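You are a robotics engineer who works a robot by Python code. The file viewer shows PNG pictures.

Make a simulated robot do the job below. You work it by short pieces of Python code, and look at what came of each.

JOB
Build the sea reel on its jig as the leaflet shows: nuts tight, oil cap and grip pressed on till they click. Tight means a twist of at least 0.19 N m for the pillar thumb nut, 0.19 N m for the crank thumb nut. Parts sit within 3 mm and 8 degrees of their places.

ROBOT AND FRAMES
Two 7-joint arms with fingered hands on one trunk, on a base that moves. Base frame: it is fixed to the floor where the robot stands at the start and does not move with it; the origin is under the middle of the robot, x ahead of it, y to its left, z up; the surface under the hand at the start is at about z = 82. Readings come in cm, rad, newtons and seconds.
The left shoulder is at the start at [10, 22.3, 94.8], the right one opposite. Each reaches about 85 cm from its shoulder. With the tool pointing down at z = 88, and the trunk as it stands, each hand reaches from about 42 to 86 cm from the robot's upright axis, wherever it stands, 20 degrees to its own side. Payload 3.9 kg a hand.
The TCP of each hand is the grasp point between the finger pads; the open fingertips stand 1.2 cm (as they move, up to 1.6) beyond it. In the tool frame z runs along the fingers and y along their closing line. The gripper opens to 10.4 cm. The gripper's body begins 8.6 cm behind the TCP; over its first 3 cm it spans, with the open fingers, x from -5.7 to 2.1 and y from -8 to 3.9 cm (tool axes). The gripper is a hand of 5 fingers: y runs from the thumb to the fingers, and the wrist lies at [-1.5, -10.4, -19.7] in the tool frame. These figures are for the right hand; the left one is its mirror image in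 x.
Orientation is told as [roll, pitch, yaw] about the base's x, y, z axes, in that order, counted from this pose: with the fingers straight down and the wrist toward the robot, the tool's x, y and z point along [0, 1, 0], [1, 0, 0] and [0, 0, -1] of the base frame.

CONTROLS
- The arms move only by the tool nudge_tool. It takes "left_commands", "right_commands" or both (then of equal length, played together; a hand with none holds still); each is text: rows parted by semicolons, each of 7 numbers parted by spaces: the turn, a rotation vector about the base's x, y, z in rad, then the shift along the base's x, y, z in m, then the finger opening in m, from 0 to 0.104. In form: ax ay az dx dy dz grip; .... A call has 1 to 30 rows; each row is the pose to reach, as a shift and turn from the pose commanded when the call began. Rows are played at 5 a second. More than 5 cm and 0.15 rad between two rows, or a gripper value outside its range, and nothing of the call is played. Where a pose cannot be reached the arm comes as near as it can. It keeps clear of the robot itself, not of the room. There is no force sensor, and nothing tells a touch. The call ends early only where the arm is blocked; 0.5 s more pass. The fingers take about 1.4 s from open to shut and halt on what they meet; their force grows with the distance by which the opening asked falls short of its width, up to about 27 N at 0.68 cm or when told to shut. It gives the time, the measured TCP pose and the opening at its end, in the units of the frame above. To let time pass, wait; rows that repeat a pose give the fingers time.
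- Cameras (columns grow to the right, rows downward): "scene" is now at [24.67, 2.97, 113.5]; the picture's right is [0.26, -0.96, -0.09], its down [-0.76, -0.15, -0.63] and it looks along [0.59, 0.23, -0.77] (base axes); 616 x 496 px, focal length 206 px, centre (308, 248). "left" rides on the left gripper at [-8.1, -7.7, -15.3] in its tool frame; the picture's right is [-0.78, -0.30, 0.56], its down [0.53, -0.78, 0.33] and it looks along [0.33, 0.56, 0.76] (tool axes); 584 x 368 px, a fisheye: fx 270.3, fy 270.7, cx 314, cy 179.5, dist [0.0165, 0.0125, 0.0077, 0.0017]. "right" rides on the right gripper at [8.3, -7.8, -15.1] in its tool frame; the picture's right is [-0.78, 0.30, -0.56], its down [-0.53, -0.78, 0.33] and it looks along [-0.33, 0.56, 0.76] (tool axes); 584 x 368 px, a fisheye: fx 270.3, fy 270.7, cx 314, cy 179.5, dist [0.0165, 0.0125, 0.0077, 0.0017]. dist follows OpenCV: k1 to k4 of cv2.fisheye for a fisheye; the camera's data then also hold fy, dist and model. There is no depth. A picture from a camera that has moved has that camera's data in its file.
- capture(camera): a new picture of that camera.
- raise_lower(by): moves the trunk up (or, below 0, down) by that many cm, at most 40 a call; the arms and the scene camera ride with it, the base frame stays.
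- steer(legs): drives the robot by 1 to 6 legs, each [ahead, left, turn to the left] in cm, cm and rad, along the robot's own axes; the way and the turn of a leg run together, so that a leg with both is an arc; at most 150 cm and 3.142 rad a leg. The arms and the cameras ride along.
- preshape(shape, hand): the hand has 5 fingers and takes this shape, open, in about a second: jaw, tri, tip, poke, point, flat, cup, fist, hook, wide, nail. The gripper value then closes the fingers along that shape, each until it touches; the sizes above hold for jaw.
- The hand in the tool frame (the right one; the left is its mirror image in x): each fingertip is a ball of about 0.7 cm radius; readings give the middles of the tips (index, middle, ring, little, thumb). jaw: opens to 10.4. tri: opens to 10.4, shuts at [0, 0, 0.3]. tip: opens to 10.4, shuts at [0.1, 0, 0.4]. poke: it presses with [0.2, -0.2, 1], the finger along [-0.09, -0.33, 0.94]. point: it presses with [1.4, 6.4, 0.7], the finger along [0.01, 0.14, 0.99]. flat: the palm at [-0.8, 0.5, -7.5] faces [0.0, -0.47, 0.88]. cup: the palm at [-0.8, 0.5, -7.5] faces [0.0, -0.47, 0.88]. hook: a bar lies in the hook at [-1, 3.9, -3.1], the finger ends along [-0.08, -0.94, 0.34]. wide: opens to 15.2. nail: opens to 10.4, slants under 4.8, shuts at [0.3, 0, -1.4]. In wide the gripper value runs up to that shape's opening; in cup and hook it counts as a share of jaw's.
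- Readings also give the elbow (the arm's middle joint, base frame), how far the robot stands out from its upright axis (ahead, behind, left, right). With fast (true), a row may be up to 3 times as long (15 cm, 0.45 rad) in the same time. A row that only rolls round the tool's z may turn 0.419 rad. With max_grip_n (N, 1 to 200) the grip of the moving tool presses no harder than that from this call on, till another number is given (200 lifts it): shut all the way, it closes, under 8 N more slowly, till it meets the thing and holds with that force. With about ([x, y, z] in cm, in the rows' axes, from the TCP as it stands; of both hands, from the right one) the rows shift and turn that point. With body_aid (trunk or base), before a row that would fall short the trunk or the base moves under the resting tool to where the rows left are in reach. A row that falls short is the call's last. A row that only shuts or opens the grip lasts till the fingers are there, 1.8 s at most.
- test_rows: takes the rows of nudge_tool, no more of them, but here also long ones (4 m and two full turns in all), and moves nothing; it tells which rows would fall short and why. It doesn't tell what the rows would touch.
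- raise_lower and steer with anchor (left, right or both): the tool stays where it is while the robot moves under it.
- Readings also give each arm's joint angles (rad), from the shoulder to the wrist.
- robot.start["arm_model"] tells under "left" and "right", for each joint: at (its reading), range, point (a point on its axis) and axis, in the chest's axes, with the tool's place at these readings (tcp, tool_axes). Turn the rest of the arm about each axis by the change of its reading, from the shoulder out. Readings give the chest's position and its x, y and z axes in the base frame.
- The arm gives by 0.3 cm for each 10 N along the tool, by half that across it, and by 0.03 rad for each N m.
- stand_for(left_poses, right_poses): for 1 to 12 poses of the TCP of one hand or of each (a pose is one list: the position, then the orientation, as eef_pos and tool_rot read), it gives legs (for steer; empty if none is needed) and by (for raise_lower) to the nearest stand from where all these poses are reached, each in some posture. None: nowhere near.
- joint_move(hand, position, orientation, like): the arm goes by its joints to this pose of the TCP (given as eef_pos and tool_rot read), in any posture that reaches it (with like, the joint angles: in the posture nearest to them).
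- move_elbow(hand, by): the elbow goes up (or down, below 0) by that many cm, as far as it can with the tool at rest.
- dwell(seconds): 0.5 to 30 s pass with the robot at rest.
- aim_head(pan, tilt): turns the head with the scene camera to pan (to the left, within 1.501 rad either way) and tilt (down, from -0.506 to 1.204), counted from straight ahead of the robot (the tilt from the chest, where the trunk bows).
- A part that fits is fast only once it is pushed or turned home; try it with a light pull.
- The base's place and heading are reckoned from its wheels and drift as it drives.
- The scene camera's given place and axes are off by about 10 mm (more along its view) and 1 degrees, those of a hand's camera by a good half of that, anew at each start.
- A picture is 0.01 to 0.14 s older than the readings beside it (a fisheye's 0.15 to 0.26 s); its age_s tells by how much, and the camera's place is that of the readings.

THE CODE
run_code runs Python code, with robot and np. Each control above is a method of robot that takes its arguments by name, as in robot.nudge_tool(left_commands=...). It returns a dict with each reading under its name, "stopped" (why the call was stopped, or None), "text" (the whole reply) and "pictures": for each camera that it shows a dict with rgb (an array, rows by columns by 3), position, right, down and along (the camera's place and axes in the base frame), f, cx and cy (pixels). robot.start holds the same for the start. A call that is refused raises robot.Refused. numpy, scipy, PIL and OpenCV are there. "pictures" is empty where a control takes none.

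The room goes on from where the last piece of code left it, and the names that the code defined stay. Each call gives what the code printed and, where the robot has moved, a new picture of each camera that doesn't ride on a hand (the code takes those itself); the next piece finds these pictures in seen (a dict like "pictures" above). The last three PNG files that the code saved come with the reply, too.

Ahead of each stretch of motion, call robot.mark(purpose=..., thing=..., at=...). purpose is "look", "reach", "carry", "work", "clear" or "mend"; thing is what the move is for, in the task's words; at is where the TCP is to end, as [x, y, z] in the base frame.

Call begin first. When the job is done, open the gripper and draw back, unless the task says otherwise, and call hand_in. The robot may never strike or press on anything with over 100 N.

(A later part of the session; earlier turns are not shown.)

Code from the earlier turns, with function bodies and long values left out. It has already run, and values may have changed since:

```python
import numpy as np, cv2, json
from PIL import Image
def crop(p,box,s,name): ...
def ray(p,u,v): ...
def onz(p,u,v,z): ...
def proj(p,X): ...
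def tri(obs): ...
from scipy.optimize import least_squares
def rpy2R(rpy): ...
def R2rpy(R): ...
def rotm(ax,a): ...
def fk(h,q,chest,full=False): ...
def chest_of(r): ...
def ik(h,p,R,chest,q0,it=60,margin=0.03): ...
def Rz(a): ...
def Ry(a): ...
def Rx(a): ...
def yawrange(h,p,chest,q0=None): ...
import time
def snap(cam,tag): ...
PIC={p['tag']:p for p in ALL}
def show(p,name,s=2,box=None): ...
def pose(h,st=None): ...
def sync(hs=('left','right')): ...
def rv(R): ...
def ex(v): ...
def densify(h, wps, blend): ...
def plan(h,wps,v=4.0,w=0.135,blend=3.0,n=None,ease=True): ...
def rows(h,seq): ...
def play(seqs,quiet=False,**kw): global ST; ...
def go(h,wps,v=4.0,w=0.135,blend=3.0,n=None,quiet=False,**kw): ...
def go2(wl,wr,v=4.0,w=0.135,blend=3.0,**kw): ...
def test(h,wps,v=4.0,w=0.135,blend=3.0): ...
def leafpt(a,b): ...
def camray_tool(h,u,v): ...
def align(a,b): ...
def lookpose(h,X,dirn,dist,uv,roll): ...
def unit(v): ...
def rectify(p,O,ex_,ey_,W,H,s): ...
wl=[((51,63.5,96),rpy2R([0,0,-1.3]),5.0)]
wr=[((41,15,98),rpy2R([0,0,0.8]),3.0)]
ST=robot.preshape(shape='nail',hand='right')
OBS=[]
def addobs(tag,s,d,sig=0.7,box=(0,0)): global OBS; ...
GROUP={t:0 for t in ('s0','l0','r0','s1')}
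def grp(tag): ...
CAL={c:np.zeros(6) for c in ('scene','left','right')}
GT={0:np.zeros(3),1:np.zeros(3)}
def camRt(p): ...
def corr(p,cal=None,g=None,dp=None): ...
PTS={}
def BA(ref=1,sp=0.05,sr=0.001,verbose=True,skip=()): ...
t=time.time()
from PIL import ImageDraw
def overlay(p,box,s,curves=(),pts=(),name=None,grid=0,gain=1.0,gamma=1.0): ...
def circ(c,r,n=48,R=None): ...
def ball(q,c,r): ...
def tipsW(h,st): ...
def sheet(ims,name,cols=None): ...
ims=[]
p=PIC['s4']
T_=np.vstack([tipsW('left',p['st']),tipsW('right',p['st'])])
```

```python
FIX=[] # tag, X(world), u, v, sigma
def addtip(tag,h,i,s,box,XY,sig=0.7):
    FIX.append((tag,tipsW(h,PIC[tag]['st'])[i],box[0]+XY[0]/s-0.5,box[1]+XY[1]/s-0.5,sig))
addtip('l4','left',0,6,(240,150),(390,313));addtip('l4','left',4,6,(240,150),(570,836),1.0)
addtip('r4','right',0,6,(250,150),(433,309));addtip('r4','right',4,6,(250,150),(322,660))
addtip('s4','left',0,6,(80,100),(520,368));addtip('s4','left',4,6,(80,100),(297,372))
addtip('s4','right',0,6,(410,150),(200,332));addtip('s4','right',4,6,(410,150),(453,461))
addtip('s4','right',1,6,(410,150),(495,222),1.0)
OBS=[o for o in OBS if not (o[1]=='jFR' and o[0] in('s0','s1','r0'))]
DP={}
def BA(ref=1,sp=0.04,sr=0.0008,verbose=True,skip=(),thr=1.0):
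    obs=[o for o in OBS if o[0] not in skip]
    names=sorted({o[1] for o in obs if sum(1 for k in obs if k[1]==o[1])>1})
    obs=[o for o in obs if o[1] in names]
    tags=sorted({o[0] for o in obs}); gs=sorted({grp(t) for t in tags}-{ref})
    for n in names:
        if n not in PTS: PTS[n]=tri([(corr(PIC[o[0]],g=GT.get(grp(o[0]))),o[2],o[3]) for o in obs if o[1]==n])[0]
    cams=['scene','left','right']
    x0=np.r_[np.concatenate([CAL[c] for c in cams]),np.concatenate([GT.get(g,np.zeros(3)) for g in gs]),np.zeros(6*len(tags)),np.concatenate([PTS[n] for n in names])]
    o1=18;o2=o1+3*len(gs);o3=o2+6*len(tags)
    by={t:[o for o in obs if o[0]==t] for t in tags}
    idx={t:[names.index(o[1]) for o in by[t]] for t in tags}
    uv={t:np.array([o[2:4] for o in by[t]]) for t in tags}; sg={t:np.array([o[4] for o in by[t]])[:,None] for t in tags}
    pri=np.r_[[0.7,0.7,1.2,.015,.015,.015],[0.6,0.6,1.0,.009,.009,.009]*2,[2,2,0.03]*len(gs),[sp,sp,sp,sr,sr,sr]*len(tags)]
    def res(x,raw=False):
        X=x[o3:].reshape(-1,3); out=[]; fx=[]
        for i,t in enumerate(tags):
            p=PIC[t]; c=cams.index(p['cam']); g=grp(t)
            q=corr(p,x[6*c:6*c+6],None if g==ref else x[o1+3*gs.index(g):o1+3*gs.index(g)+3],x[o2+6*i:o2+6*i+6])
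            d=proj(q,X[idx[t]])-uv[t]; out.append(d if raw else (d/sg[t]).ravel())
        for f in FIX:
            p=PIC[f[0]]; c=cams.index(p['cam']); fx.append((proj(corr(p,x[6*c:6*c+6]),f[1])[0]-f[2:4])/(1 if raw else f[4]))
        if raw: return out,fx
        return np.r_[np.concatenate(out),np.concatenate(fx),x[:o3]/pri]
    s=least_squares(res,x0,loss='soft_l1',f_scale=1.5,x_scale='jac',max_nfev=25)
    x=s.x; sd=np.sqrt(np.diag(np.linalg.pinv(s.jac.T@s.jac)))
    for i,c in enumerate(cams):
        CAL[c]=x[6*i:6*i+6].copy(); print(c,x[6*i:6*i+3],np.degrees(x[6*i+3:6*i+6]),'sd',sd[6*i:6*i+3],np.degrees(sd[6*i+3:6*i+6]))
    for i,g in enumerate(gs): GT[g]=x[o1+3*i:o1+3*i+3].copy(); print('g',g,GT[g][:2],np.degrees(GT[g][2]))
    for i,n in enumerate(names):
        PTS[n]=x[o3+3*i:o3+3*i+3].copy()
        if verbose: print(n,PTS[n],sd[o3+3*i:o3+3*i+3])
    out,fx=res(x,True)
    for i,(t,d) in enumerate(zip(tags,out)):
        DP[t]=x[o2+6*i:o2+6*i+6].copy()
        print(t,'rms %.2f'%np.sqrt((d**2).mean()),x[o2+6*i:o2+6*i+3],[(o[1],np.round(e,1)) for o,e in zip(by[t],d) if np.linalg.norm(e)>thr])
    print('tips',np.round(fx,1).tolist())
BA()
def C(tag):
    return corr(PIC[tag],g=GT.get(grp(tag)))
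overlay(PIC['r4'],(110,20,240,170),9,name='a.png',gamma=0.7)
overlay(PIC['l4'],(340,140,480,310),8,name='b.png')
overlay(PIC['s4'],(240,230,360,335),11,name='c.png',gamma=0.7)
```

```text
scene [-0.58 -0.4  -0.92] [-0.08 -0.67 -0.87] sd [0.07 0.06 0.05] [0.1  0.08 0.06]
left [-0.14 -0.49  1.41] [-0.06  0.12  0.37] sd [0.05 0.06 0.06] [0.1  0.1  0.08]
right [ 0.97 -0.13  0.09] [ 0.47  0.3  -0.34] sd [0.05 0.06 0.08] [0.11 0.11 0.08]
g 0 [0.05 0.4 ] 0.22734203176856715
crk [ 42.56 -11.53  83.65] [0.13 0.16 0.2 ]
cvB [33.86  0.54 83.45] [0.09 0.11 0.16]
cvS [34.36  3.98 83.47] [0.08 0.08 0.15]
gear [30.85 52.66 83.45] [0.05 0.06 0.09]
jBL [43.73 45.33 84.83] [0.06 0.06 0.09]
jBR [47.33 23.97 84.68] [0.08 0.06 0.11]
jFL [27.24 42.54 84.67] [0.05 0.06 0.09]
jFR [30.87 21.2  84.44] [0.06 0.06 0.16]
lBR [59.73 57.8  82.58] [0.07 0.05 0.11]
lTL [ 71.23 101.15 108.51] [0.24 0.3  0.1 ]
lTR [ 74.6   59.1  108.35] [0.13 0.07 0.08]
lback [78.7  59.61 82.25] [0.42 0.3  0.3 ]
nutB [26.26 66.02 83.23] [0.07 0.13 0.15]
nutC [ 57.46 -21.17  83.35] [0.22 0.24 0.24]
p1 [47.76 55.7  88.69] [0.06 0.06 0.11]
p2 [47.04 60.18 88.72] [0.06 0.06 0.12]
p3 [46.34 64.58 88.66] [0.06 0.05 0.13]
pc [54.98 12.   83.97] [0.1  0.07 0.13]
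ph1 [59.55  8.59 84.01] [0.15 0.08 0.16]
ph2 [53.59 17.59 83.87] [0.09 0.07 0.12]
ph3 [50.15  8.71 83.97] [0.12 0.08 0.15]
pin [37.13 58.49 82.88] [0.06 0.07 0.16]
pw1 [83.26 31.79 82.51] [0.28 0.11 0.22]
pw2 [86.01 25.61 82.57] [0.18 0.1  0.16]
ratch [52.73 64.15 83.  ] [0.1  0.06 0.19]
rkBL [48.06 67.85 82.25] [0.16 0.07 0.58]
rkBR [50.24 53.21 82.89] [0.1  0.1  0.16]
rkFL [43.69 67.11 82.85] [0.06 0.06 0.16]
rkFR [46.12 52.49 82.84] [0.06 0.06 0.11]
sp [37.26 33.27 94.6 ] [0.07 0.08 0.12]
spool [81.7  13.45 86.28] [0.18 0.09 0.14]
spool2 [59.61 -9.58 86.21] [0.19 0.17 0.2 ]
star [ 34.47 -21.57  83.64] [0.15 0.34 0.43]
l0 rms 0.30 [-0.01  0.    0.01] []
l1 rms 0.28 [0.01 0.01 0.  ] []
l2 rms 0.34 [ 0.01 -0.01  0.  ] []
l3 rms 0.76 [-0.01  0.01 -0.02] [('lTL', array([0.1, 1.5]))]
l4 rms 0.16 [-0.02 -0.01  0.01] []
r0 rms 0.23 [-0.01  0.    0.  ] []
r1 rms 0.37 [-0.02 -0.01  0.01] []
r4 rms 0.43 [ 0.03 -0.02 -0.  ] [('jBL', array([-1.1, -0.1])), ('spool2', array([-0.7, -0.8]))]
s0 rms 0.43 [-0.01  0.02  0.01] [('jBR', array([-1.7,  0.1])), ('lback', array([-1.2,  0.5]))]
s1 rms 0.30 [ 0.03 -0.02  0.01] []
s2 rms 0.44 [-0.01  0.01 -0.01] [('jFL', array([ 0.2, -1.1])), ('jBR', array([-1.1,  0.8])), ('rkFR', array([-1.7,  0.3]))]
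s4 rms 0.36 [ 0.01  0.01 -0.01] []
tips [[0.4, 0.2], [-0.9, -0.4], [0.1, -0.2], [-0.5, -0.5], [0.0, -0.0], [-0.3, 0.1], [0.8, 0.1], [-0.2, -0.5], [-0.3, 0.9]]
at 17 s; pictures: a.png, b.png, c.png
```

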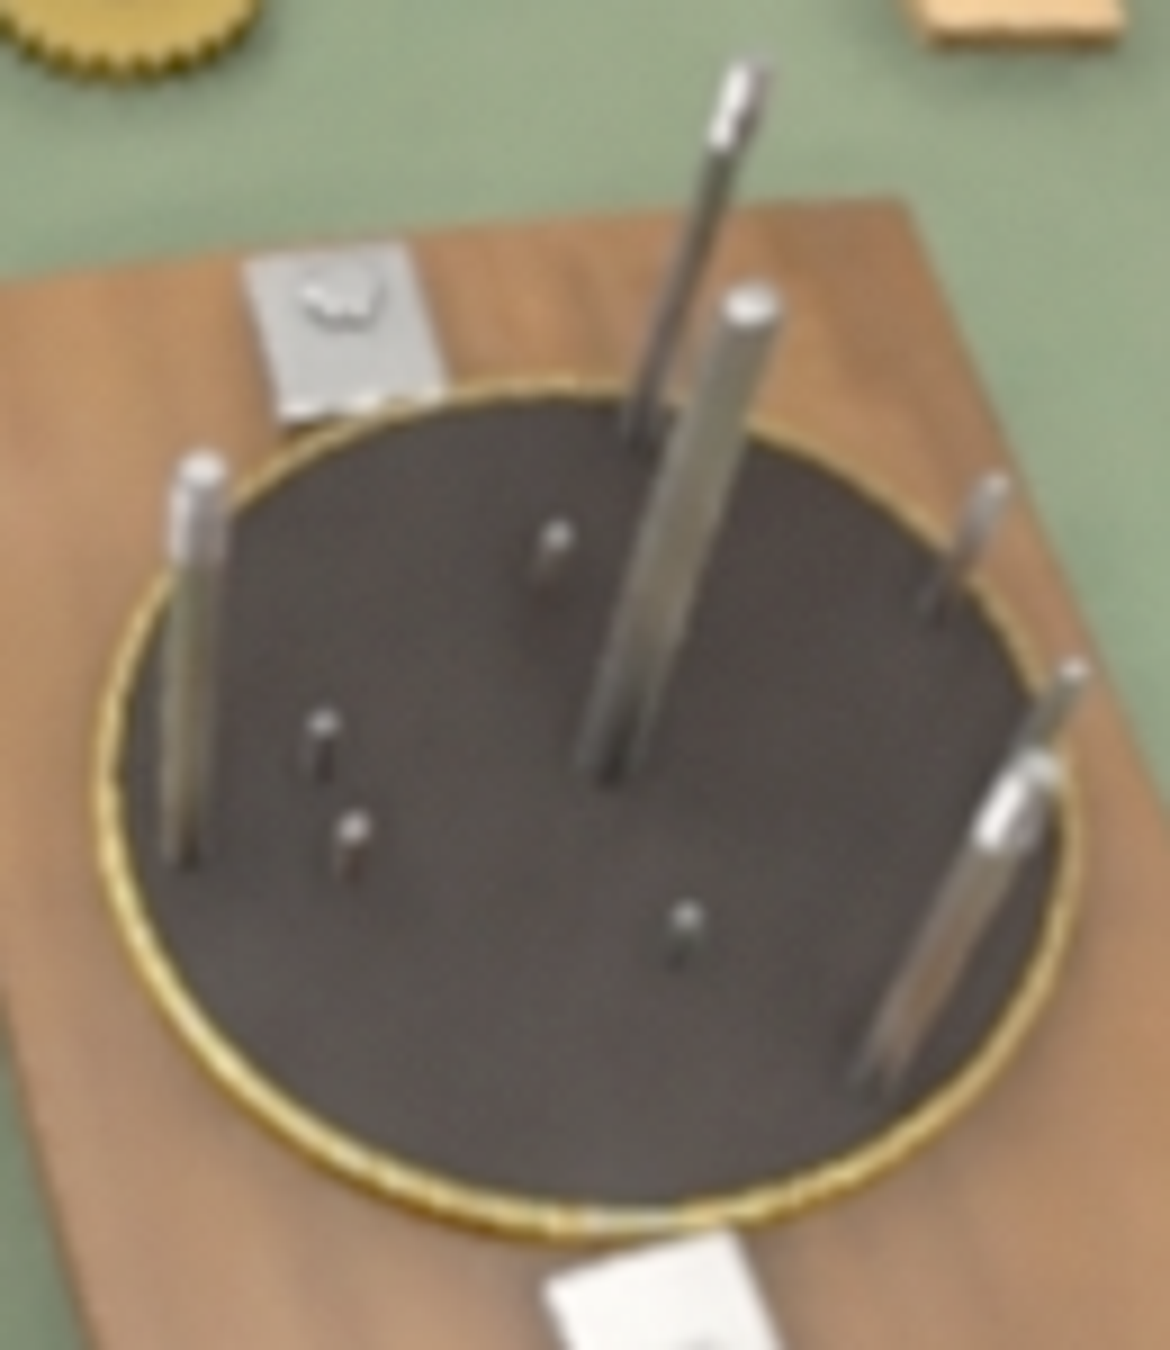

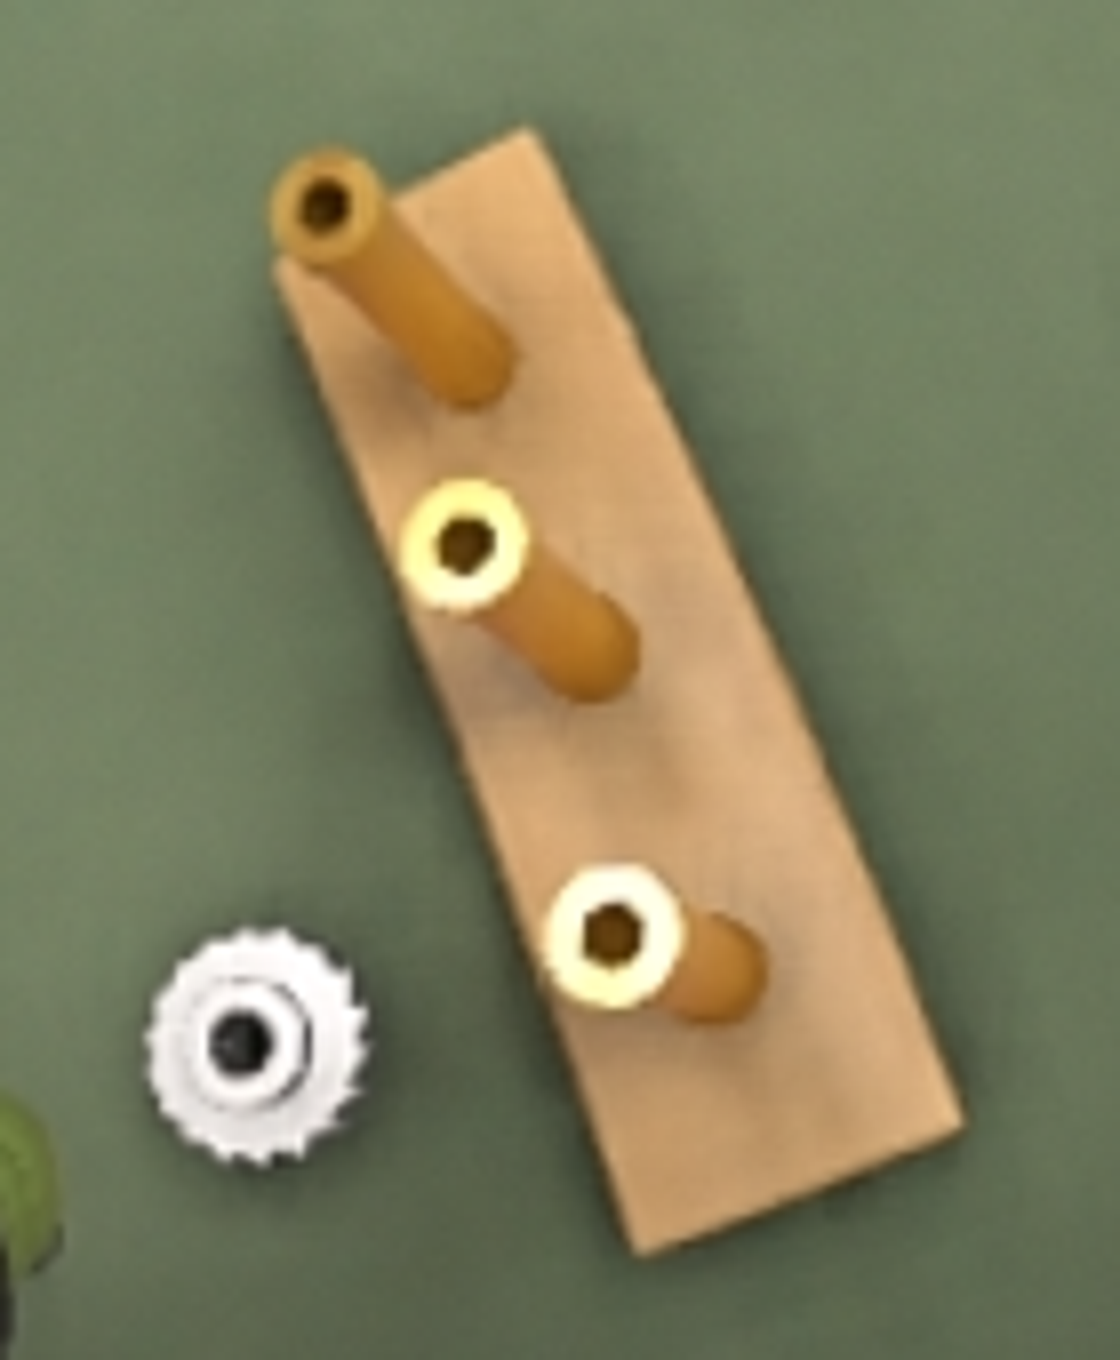

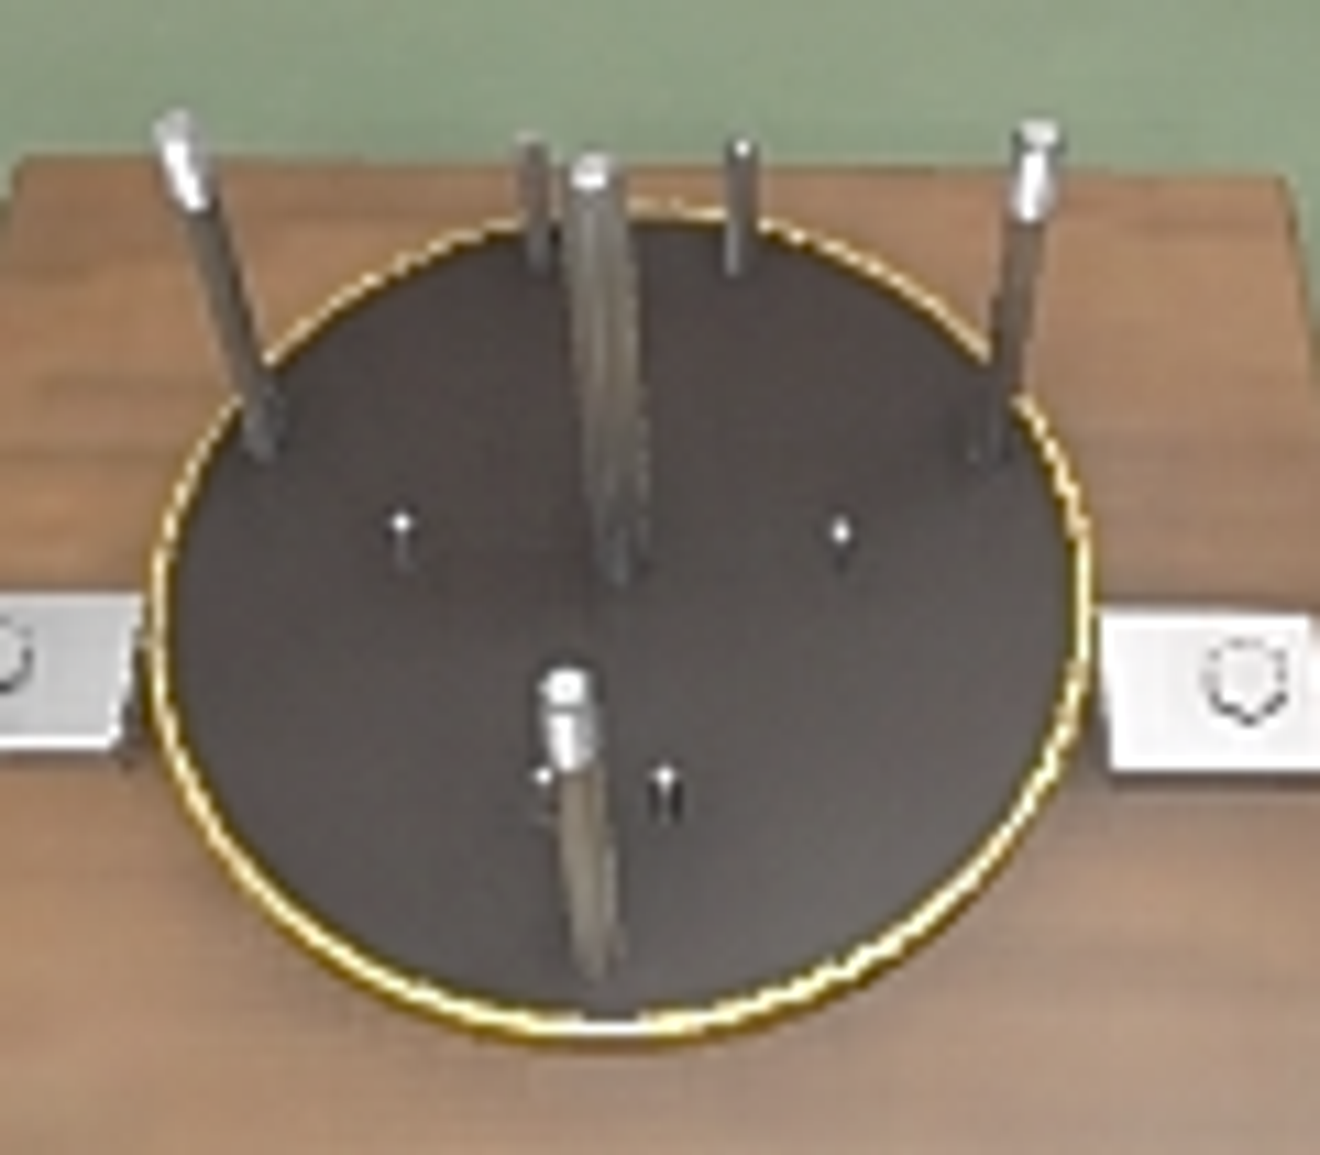

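```python
addobs('r4',9,dict(sp=(752,303),stL=(748,75),stF=(203,466),stR=(1040,768),fL=(993,487),fR=(1074,671),pwL=(557,535),pwR=(686,915),sgL=(323,722),sgR=(354,828),boltL=(342,292),jBL=(903,198)),0.3,(110,20))
addobs('s4',11,dict(sp=(592,170),stL=(177,128),stR=(1040,133),stF=(566,686),fL=(533,143),fR=(743,148),pwL=(401,523),pwR=(840,530),sgL=(544,776),sgR=(665,776),boltR=(1247,677),jBL=(17,156),jBR=(1283,179)),0.3,(240,230))
addobs('l4',8,dict(p1=(326,205),p2=(465,545),p3=(614,936),ratch=(241,1043),rkFR=(529,124),rkFL=(968,1127),rkBL=(638,1259),rkBR=(272,262)),0.25,(340,140))
overlay(PIC['l0'],(420,200,550,320),10,name='a.png',gamma=0.8)
overlay(PIC['r1'],(100,190,230,300),10,name='b.png',gamma=0.8)
sheet([overlay(PIC['l4'],(340,0,520,110),7,gamma=0.7),overlay(PIC['s1'],(290,235,440,345),7,gamma=0.7)],'c.png',1)
```

```text
at 17 s; pictures: a.png, b.png, c.png
```

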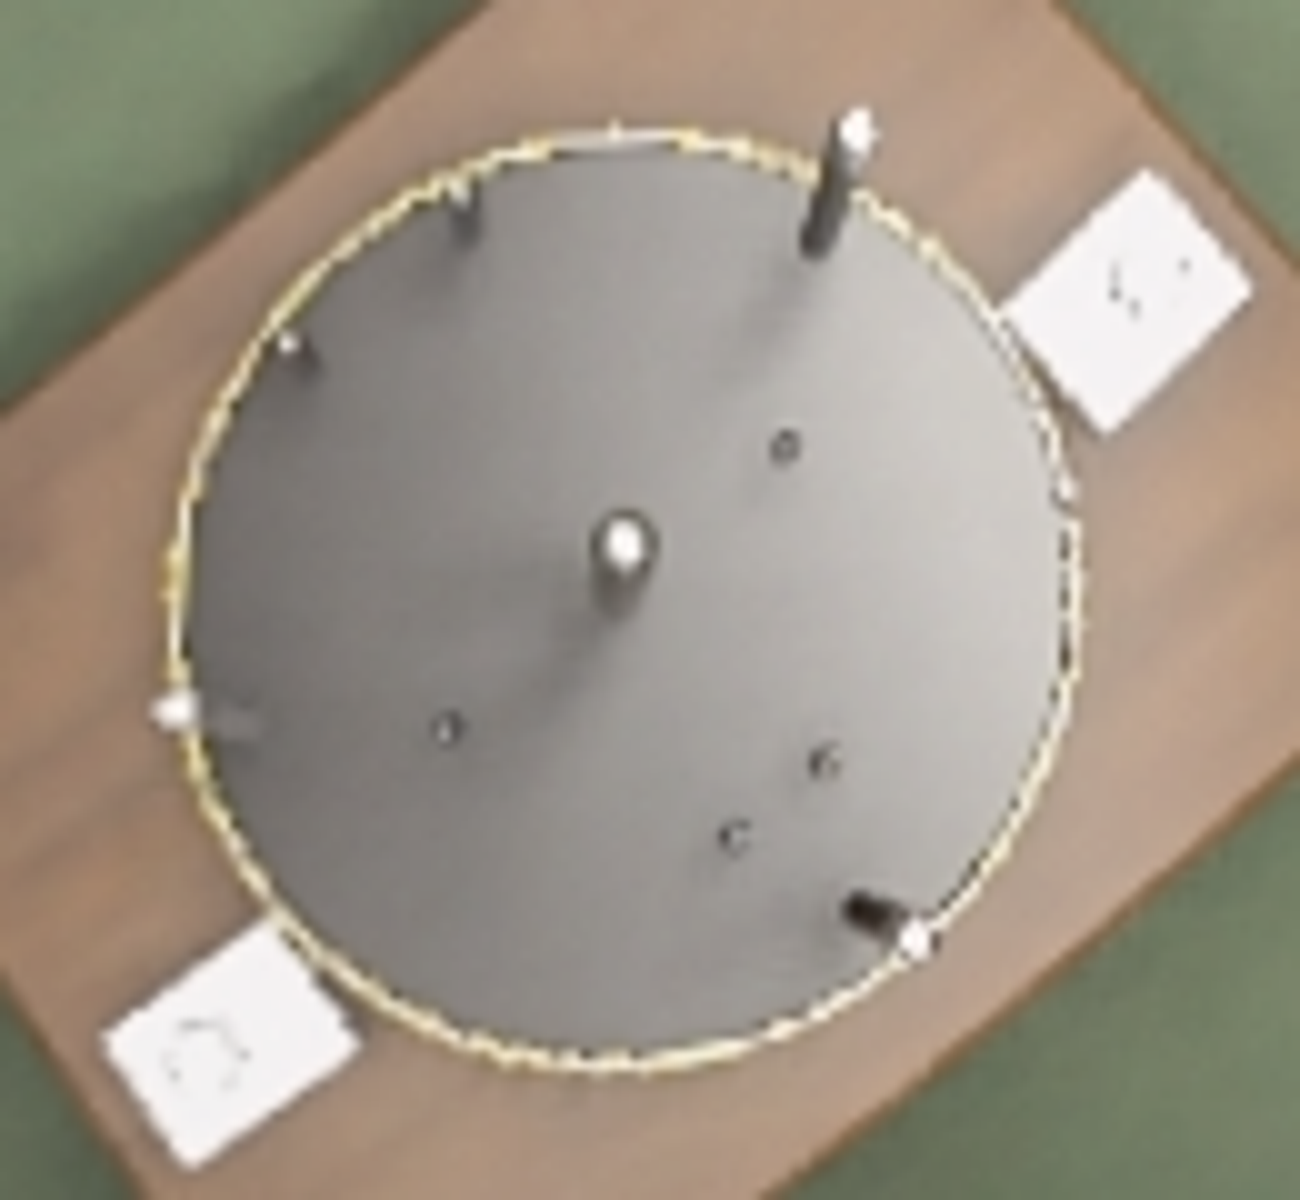

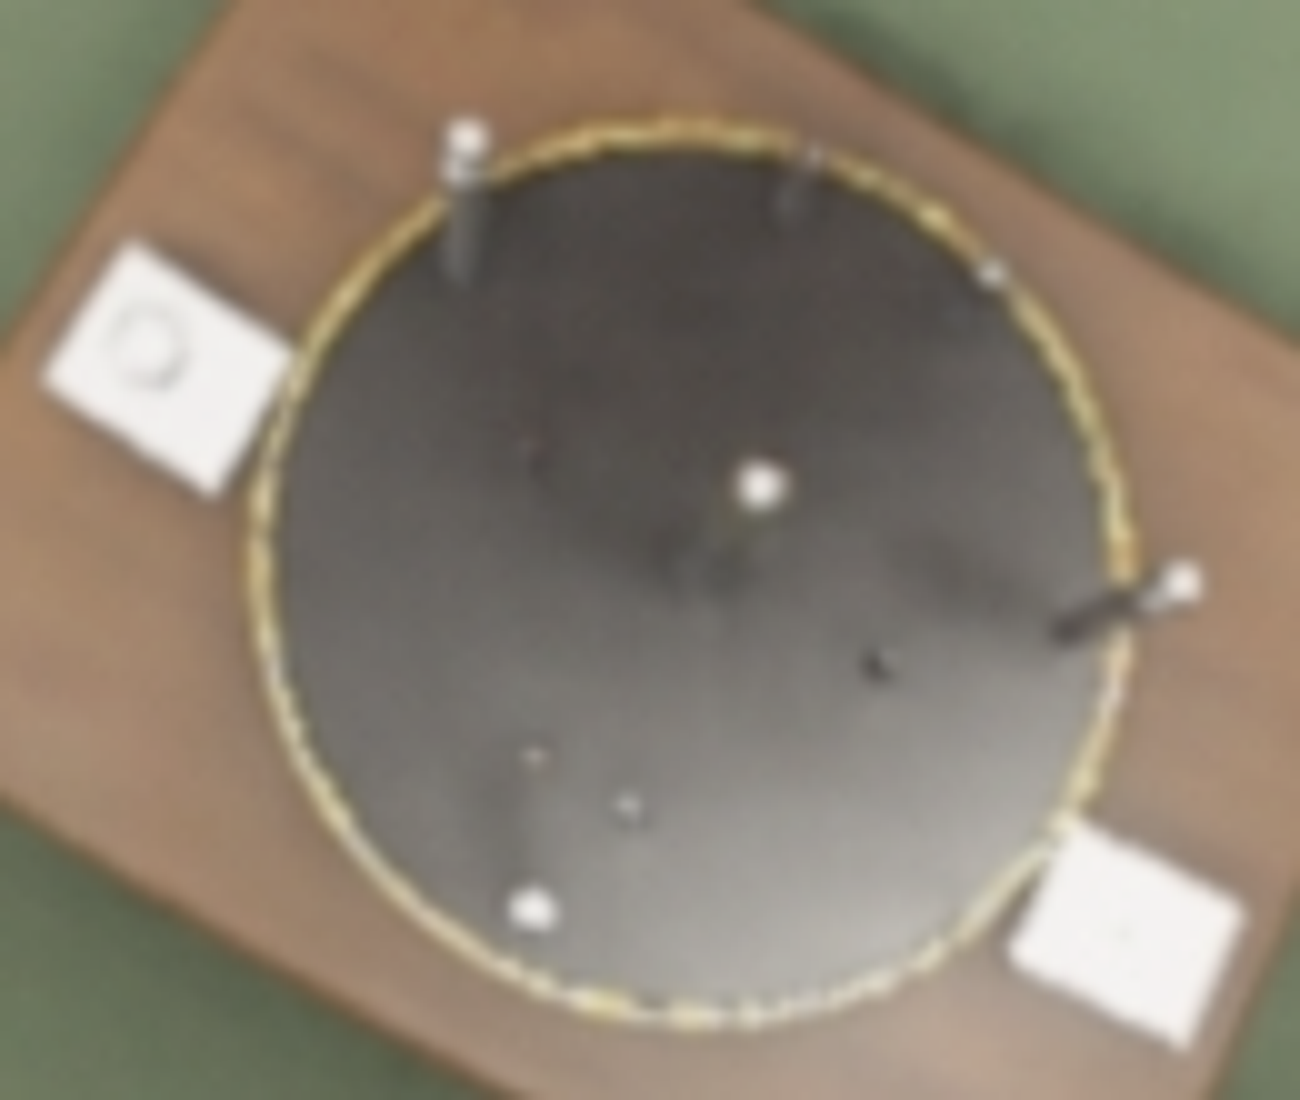

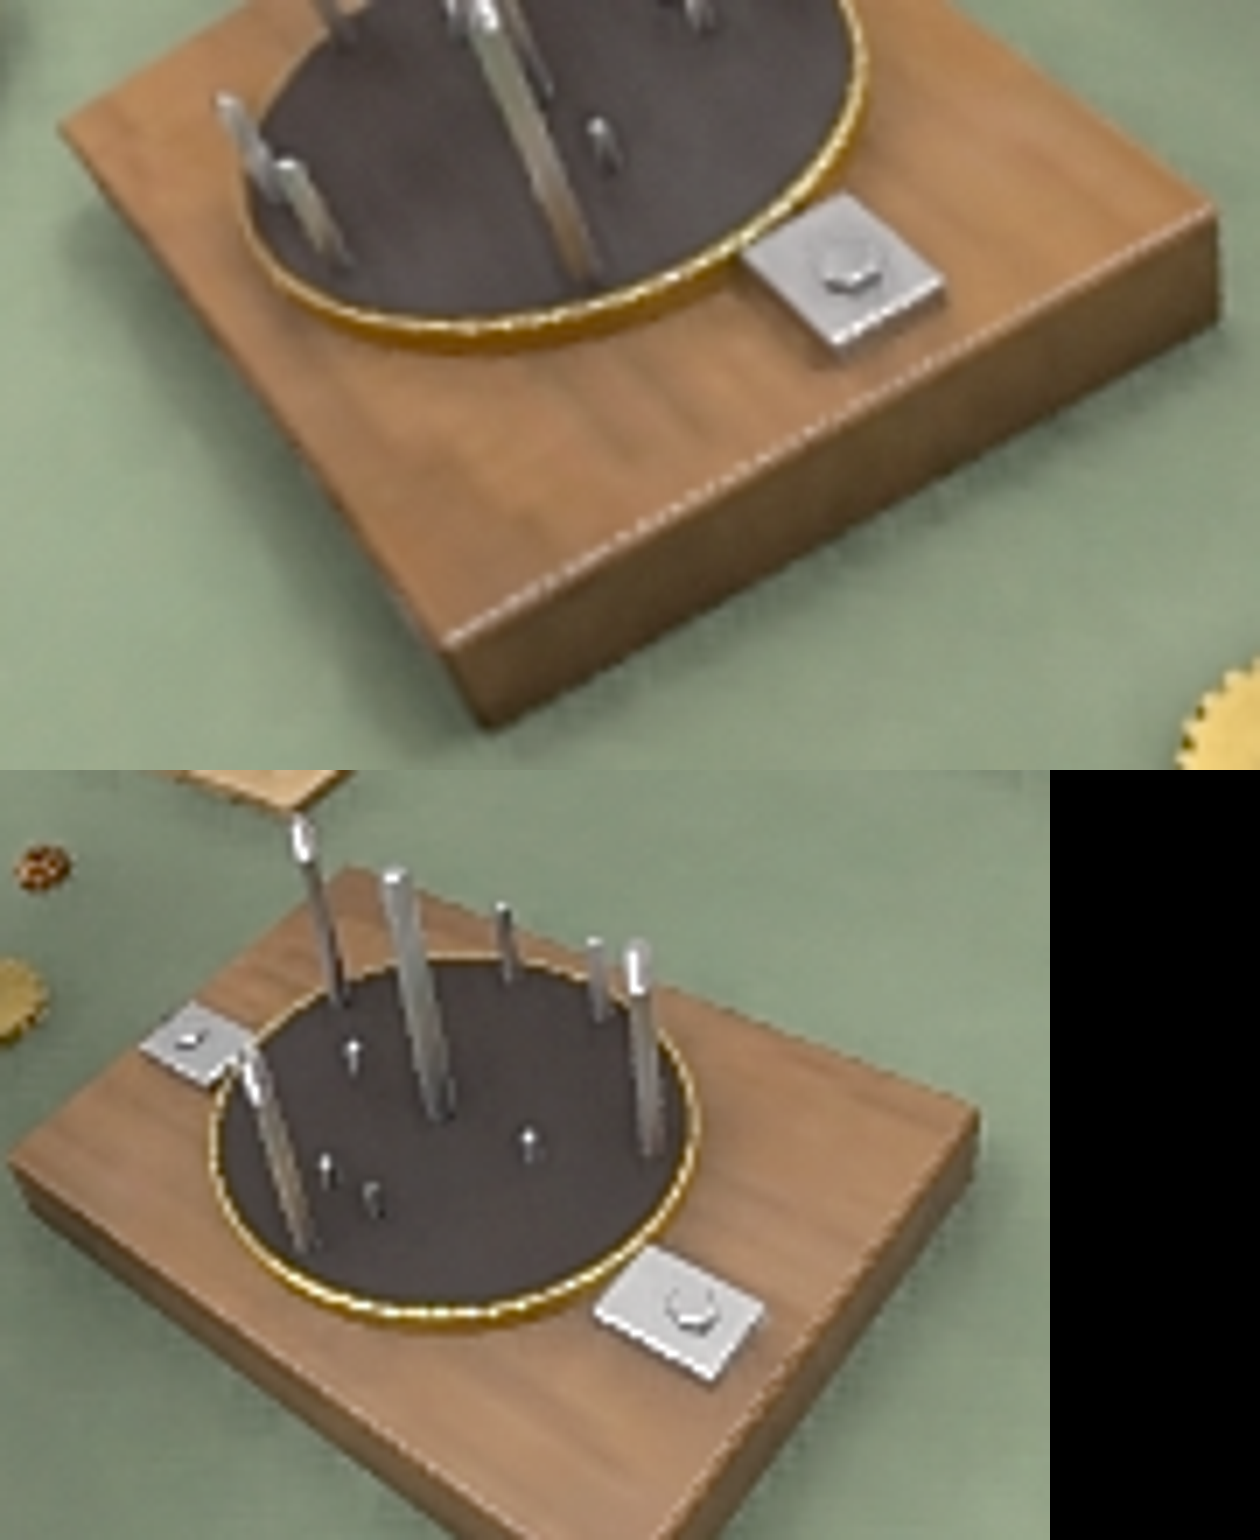

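```python
addobs('l0',10,dict(sp=(623,545),stL=(175,709),stR=(857,130),stF=(915,940),fL=(289,342),fR=(461,193),pwL=(447,729),pwR=(785,446),sgL=(737,836),sgR=(826,763),cL1=(100,1043),cL2=(190,1172),cL3=(363,1043),cR1=(1147,166),cR2=(1255,288),cR3=(1106,438)),0.3,(420,200))
addobs('r1',10,dict(sp=(761,485),stL=(467,138),stR=(1183,581),stF=(533,909),fL=(815,155),fR=(990,273),sgL=(534,755),sgR=(627,804),cL1=(133,238),cL2=(39,378),cL3=(214,502),cR1=(1247,910),cR2=(1187,1054),cR3=(1006,955),boltL=(146,345)),0.3,(100,190))
addobs('l4',7,dict(fL=(287,165),fR=(226,99),pwL=(597,126),cL1=(838,349),cL2=(946,283),cL3=(845,190),boltL=(853,260),jBR=(58,128),jBL=(443,648),jFL=(1217,205)),0.3,(340,0))
addobs('s1',7,{k:(x,y-770) for k,(x,y) in dict(sp=(397,876),stL=(298,822),stR=(636,948),fL=(502,907),fR=(595,942),pwL=(351,1046),pwR=(528,1135),sgL=(325,1160),sgR=(371,1186),cR1=(767,1307),cR2=(712,1381),cR3=(592,1310),boltR=(693,1306),jBR=(981,1110),jFL=(8,1163),jBL=(351,864)).items()},0.3,(290,235))
addobs('r4',9,dict(cL1=(405,241),cL2=(243,260),cL3=(278,424),cR3=(543,1282)),0.3,(110,20))
addobs('s4',11,dict(cL3=(118,750),cR3=(1110,772)),0.3,(240,230))
BA(verbose=False,thr=0.8)
psi=np.arctan2(*(PTS['stL']-PTS['stR'])[[1,0]])-np.pi/2
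print('psi',np.degrees(psi))
for n in 'sp stL stR stF fL fR pwL pwR sgL sgR jFL jFR jBL jBR cL1 cL2 cL3 cR1 cR2 cR3 boltL boltR'.split():
    print(n,PTS[n],Rz(-psi)@(PTS[n]-np.r_[PTS['sp'][:2],0]))
# table height from jig's lower corners
for (X,Y),n in (((487,733),'jBL'),((1222,318),'jFL')):
    q=C('l4'); d=ray(q,340+X/7-.5,Y/7-.5); o=q['position']; s=((PTS[n]-o)[:2]@d[:2])/(d[:2]@d[:2]); print(n,o+s*d)
for n in ('ratch','p1','p2','p3','pin','gear'): print(n,PTS[n])
```

```text
scene [-0.6  -0.39 -0.93] [-0.07 -0.65 -0.89] sd [0.06 0.06 0.05] [0.09 0.07 0.06]
left [-0.13 -0.49  1.4 ] [-0.05  0.11  0.38] sd [0.05 0.05 0.06] [0.09 0.09 0.07]
right [ 0.97 -0.11  0.05] [ 0.51  0.32 -0.34] sd [0.05 0.05 0.07] [0.1  0.09 0.07]
g 0 [0.09 0.33] 0.2540355933228484
l0 rms 0.29 [-0.01  0.    0.01] [('gear', array([-0.8,  0.6])), ('spool2', array([ 0.7, -0.7]))]
l1 rms 0.32 [0.   0.02 0.  ] [('rkBR', array([ 0.2, -0.8])), ('rkFL', array([-0.8,  0.3]))]
l2 rms 0.32 [ 0.01 -0.01  0.  ] []
l3 rms 0.79 [-0.01  0.01 -0.02] [('lTL', array([0.1, 1.6]))]
l4 rms 0.14 [-0.03 -0.01  0.01] []
r0 rms 0.23 [-0.01  0.    0.  ] []
r1 rms 0.36 [-0.02 -0.01  0.01] [('jFL', array([-0.3,  0.9])), ('jBR', array([ 1.1, -0.4])), ('jBL', array([ 0. , -1.2])), ('rkFR', array([0.3, 1. ]))]
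r4 rms 0.33 [ 0.03 -0.04 -0.  ] [('spool2', array([-0.7, -0.9])), ('rkBR', array([0.9, 0.3]))]
s0 rms 0.43 [-0.02  0.01  0.01] [('jBR', array([-1.7,  0. ])), ('spool2', array([0.8, 0.2])), ('lback', array([-1.2,  0.5]))]
s1 rms 0.24 [ 0.05 -0.02 -0.03] []
s2 rms 0.42 [-0.01  0.   -0.  ] [('jFL', array([ 0.3, -1. ])), ('jBR', array([-1. ,  0.7])), ('rkFR', array([-1.8,  0.3]))]
s4 rms 0.26 [0.02 0.03 0.  ] []
tips [[0.4, 0.2], [-0.9, -0.5], [-0.0, -0.3], [-0.6, -0.8], [0.0, -0.1], [-0.3, -0.0], [0.8, 0.1], [-0.2, -0.5], [-0.3, 0.9]]
psi 9.251997502265237
sp [37.29 33.3  94.49] [ 0.    0.   94.49]
stL [38.38 39.03 92.8 ] [ 1.99  5.48 92.8 ]
stR [40.13 28.24 93.  ] [ 1.99 -5.45 93.  ]
stF [31.57 32.35 93.03] [-5.79 -0.02 93.03]
fL [42.55 35.77 88.57] [ 5.59  1.59 88.57]
fR [43.05 32.63 88.58] [ 5.58 -1.58 88.58]
pwL [36.79 36.38 86.72] [ 0.    3.12 86.72]
pwR [37.78 30.27 86.73] [ 0.   -3.07 86.73]
sgL [33.4  33.47 86.74] [-3.81  0.8  86.74]
sgR [33.69 31.93 86.68] [-3.77 -0.77 86.68]
jFL [27.22 42.52 84.67] [-8.45 10.72 84.67]
jFR [30.88 21.18 84.41] [ -8.28 -10.93  84.41]
jBL [43.78 45.36 84.82] [ 8.34 10.86 84.82]
jBR [47.37 23.94 84.68] [  8.44 -10.86  84.68]
cL1 [35.15 43.08 85.45] [-0.54 10.   85.45]
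cL2 [32.73 42.64 85.48] [-3.    9.96 85.48]
cL3 [33.23 39.49 85.5 ] [-3.01  6.76 85.5 ]
cR1 [38.36 23.38 85.52] [-0.54 -9.97 85.52]
cR2 [35.97 22.95 85.5 ] [ -2.97 -10.    85.5 ]
cR3 [35.44 26.07 85.52] [-2.99 -6.84 85.52]
boltL [34.12 41.67 85.88] [-1.78  8.77 85.88]
boltR [37.   24.34 85.89] [-1.72 -8.79 85.89]
jBL [43.83 45.36 82.14]
jFL [27.23 42.52 81.83]
ratch [52.73 64.16 82.99]
p1 [47.74 55.72 88.69]
p2 [47.01 60.2  88.74]
p3 [46.3  64.61 88.66]
pin [37.12 58.49 82.9 ]
gear [30.84 52.66 83.44]
at 17 s; pictures: none, as the robot has not moved
```

```python
from scipy.ndimage import map_coordinates, gaussian_filter1d
def samp(img,uv):
    sh=uv.shape[:-1]; uv=uv.reshape(-1,2)
    return np.stack([map_coordinates(img[...,k].astype(float),[uv[:,1],uv[:,0]],order=3,mode='nearest') for k in range(3)],-1).reshape(*sh,3)
def fitcirc(q,c,r,w=0.2,ang=None,feat=None,sign=0,R=None,fixr=False,it=3,n=72):
    # edge fit of a circle in the plane through c; returns centre, radius, rms, n
    c=np.array(c,float); R=np.eye(3) if R is None else R
    a=np.linspace(0,2*np.pi,n,endpoint=False) if ang is None else np.radians(np.concatenate([np.arange(a0,a1,360/n) for a0,a1 in ang]))
    D=np.stack([np.cos(a),np.sin(a),0*a],1)@R.T
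    for k in range(it):
        rr=r+np.linspace(-w,w,41)
        uv=proj(q,(c+D[:,None,:]*rr[None,:,None]).reshape(-1,3)).reshape(len(a),len(rr),2)
        I=samp(q['rgb'],uv)
        if feat is None: G=np.linalg.norm(np.gradient(gaussian_filter1d(I,1.5,axis=1),axis=1),axis=2)
        else:
            G=np.gradient(gaussian_filter1d(feat(I),1.5,axis=1),axis=1); G=np.abs(G) if sign==0 else G*sign
        j=G[:,2:-2].argmax(1)+2; ii=np.arange(len(a)); g=G[ii,j]
        den=G[ii,j-1]-2*g+G[ii,j+1]; off=np.clip(0.5*(G[ii,j-1]-G[ii,j+1])/np.where(den<0,den,-1e9),-1,1)
        re=rr[j]+off*(rr[1]-rr[0]); ok=(j>2)&(j<38)&(g>0.25*np.median(g))&(uv[ii,j,0]>1)&(uv[ii,j,1]>1)&(uv[ii,j,1]<q['rgb'].shape[0]-2)
        E=np.stack([re*np.cos(a),re*np.sin(a)],1)[ok]
        s=least_squares(lambda x:np.r_[np.linalg.norm(E-x[:2],axis=1)-(r if fixr else x[2]),1e-4*(x[2]-r)],[0,0,r],loss='cauchy',f_scale=0.025)
        Ew=c+np.c_[E,0*E[:,0]]@R.T
        c=c+R@np.r_[s.x[:2],0]; r=r if fixr else s.x[2]
    return c,r,np.median(np.abs(s.fun))*1.48,Ew
lum=lambda I:I.mean(-1)
yel=lambda I:(I[...,0]+I[...,1])/2-I[...,2]
grn=lambda I:(I[...,1]-(I[...,0]+I[...,2])/2)/(I.mean(-1)+10)*100
def top(q,c,half=2.5,s=100,gamma=1.0,marks=(),circles=(),yaw=0):
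    # top-down view on the plane z=c[2]; up = +x, left = +y (turned by yaw)
    c=np.array(c,float); Rr=Rz(yaw); a=-Rr[:,1]; b=-Rr[:,0]
    im=rectify(q,c-half*a-half*b,a,b,2*half,2*half,s)
    if gamma!=1: im=((im/255.)**gamma*255).astype(np.uint8)
    im=Image.fromarray(im); d=ImageDraw.Draw(im)
    T=lambda X:(((np.atleast_2d(X)-c)@np.array([a,b]).T)+half)*s
    for k in np.arange(-int(half),int(half)+.1):
        x=(half+k)*s; d.line([x,0,x,10],fill='white'); d.line([0,x,10,x],fill='white')
    for X,col in marks:
        X=np.atleast_2d(X); o=q['position']; X=o+(X-o)*((c[2]-o[2])/(X[:,2]-o[2]))[:,None]
        for p_ in T(X): d.line([p_[0]-4,p_[1],p_[0]+4,p_[1]],fill=col); d.line([p_[0],p_[1]-4,p_[0],p_[1]+4],fill=col)
    for X,col in circles:
        o=q['position']; X=o+(X-o)*((c[2]-o[2])/(X[:,2]-o[2]))[:,None]
        d.line([tuple(z) for z in T(X)],fill=col)
    return im
ZT=82.05
J=np.r_[PTS['sp'][:2],0]; PSI=psi
for t in ('r4','r1','l0','s4','s1','l4'):
    c,r_,e,E=fitcirc(C(t),J+[0,0,85.6],6.4,0.35,feat=yel,sign=1,n=180); print(t,c-J,r_,e,len(E),C(t)['position']-J)
c0=PTS['ratch']
for t in ('l4','l1','r1','l0'):
    print(t,fitcirc(C(t),c0,0.42,0.2,feat=lum,sign=1)[:3],fitcirc(C(t),c0-[0,0,0.4],1.45,0.3,feat=grn,sign=1)[:3])
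sheet([top(C(t),c0,2.5,80) for t in ('l4','l1','r1','l0','s4','s2')],'a.png',3)
```

```text
r4 [-0.01  0.07 85.6 ] 6.53923533571076 0.02202139683643967 171 [ -7.05 -18.42 113.76]
r1 [ 0.02 -0.   85.6 ] 6.4888775857579395 0.02733296823140435 178 [ -6.07  -0.17 128.11]
l0 [-0.02 -0.02 85.6 ] 6.579784687490004 0.04685636327885142 175 [ -2.17   1.47 127.68]
s4 [ 0.   0.  85.6] 6.516221708023109 0.018324205201686164 169 [-16.45  -4.9  114.36]
s1 [-0.01  0.13 85.6 ] 6.532020963269464 0.03342242120612418 167 [-16.62 -24.06 116.99]
l4 [ 0.03 -0.1  85.6 ] 6.5884479312324 0.017297566852184348 115 [  4.46  34.22 110.36]
l4 (array([52.78, 64.19, 82.99]), np.float64(0.45594415326826665), np.float64(0.014226605916415423)) (array([52.72, 64.22, 82.59]), np.float64(1.67373455707105), np.float64(0.03602852134541113))
l1 (array([52.74, 64.16, 82.99]), np.float64(0.4403052000201035), np.float64(0.014787086615921662)) (array([52.7 , 64.19, 82.59]), np.float64(1.7230194511262233), np.float64(0.037020337569716455))
r1 (array([52.7 , 64.27, 82.99]), np.float64(0.3175776497813421), np.float64(0.02771099298797078)) (array([52.68, 64.2 , 82.59]), np.float64(1.7337219981844978), np.float64(0.05573459235472336))
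l0 (array([52.69, 64.36, 82.99]), np.float64(0.3546664665650659), np.float64(0.03243291406153975)) (array([52.7 , 64.3 , 82.59]), np.float64(1.7380835454862182), np.float64(0.09284902474877477))
at 17 s; pictures: a.png
```

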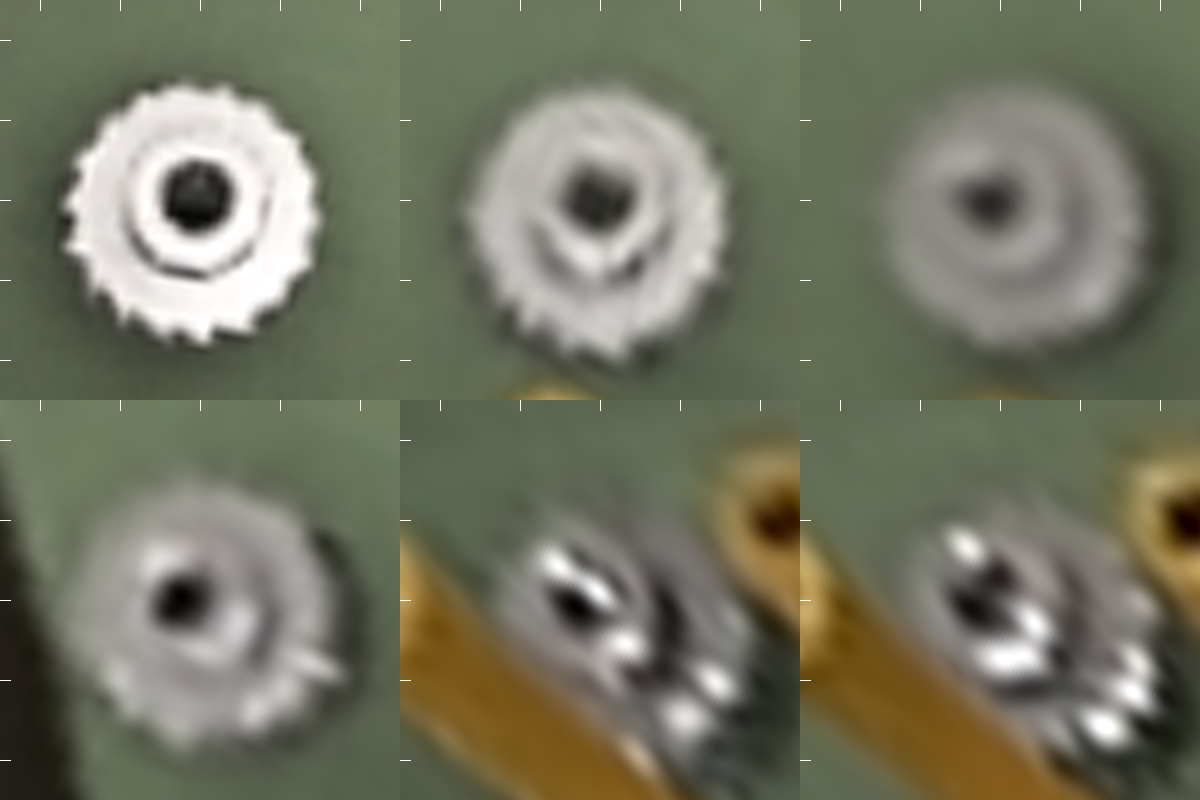

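```python
def side(q,h,st,x=0.0,y0=-8,y1=8,z0=-11,z1=3,s=60,gamma=0.6):
    p,R=pose(h,st)
    im=rectify(q,p+R@np.array([x,y0,z0]),R[:,1],R[:,2],y1-y0,z1-z0,s)
    im=Image.fromarray(((im/255.)**gamma*255).astype(np.uint8)); d=ImageDraw.Draw(im)
    for y in range(int(np.ceil(y0)),int(y1)+1):
        for z in range(int(np.ceil(z0)),int(z1)+1):
            a,b=(y-y0)*s,(z-z0)*s; k=5 if y==0 or z==0 else 2; d.line([a-k,b,a+k,b],fill='red'); d.line([a,b-k,a,b+k],fill='red')
    return im
side(C('s4'),'right',ST,0.2,s=85).save('a.png')
side(C('s4'),'left',ST,0.0,s=85).save('b.png')
p,R=pose('right'); print(R.T@(C('s4')['position']-p)); p,R=pose('left'); print(R.T@(C('s4')['position']-p))
```

```text
[ 23.8   -4.25 -16.28]
[-38.28  25.83 -18.18]
at 17 s; pictures: a.png, b.png
```

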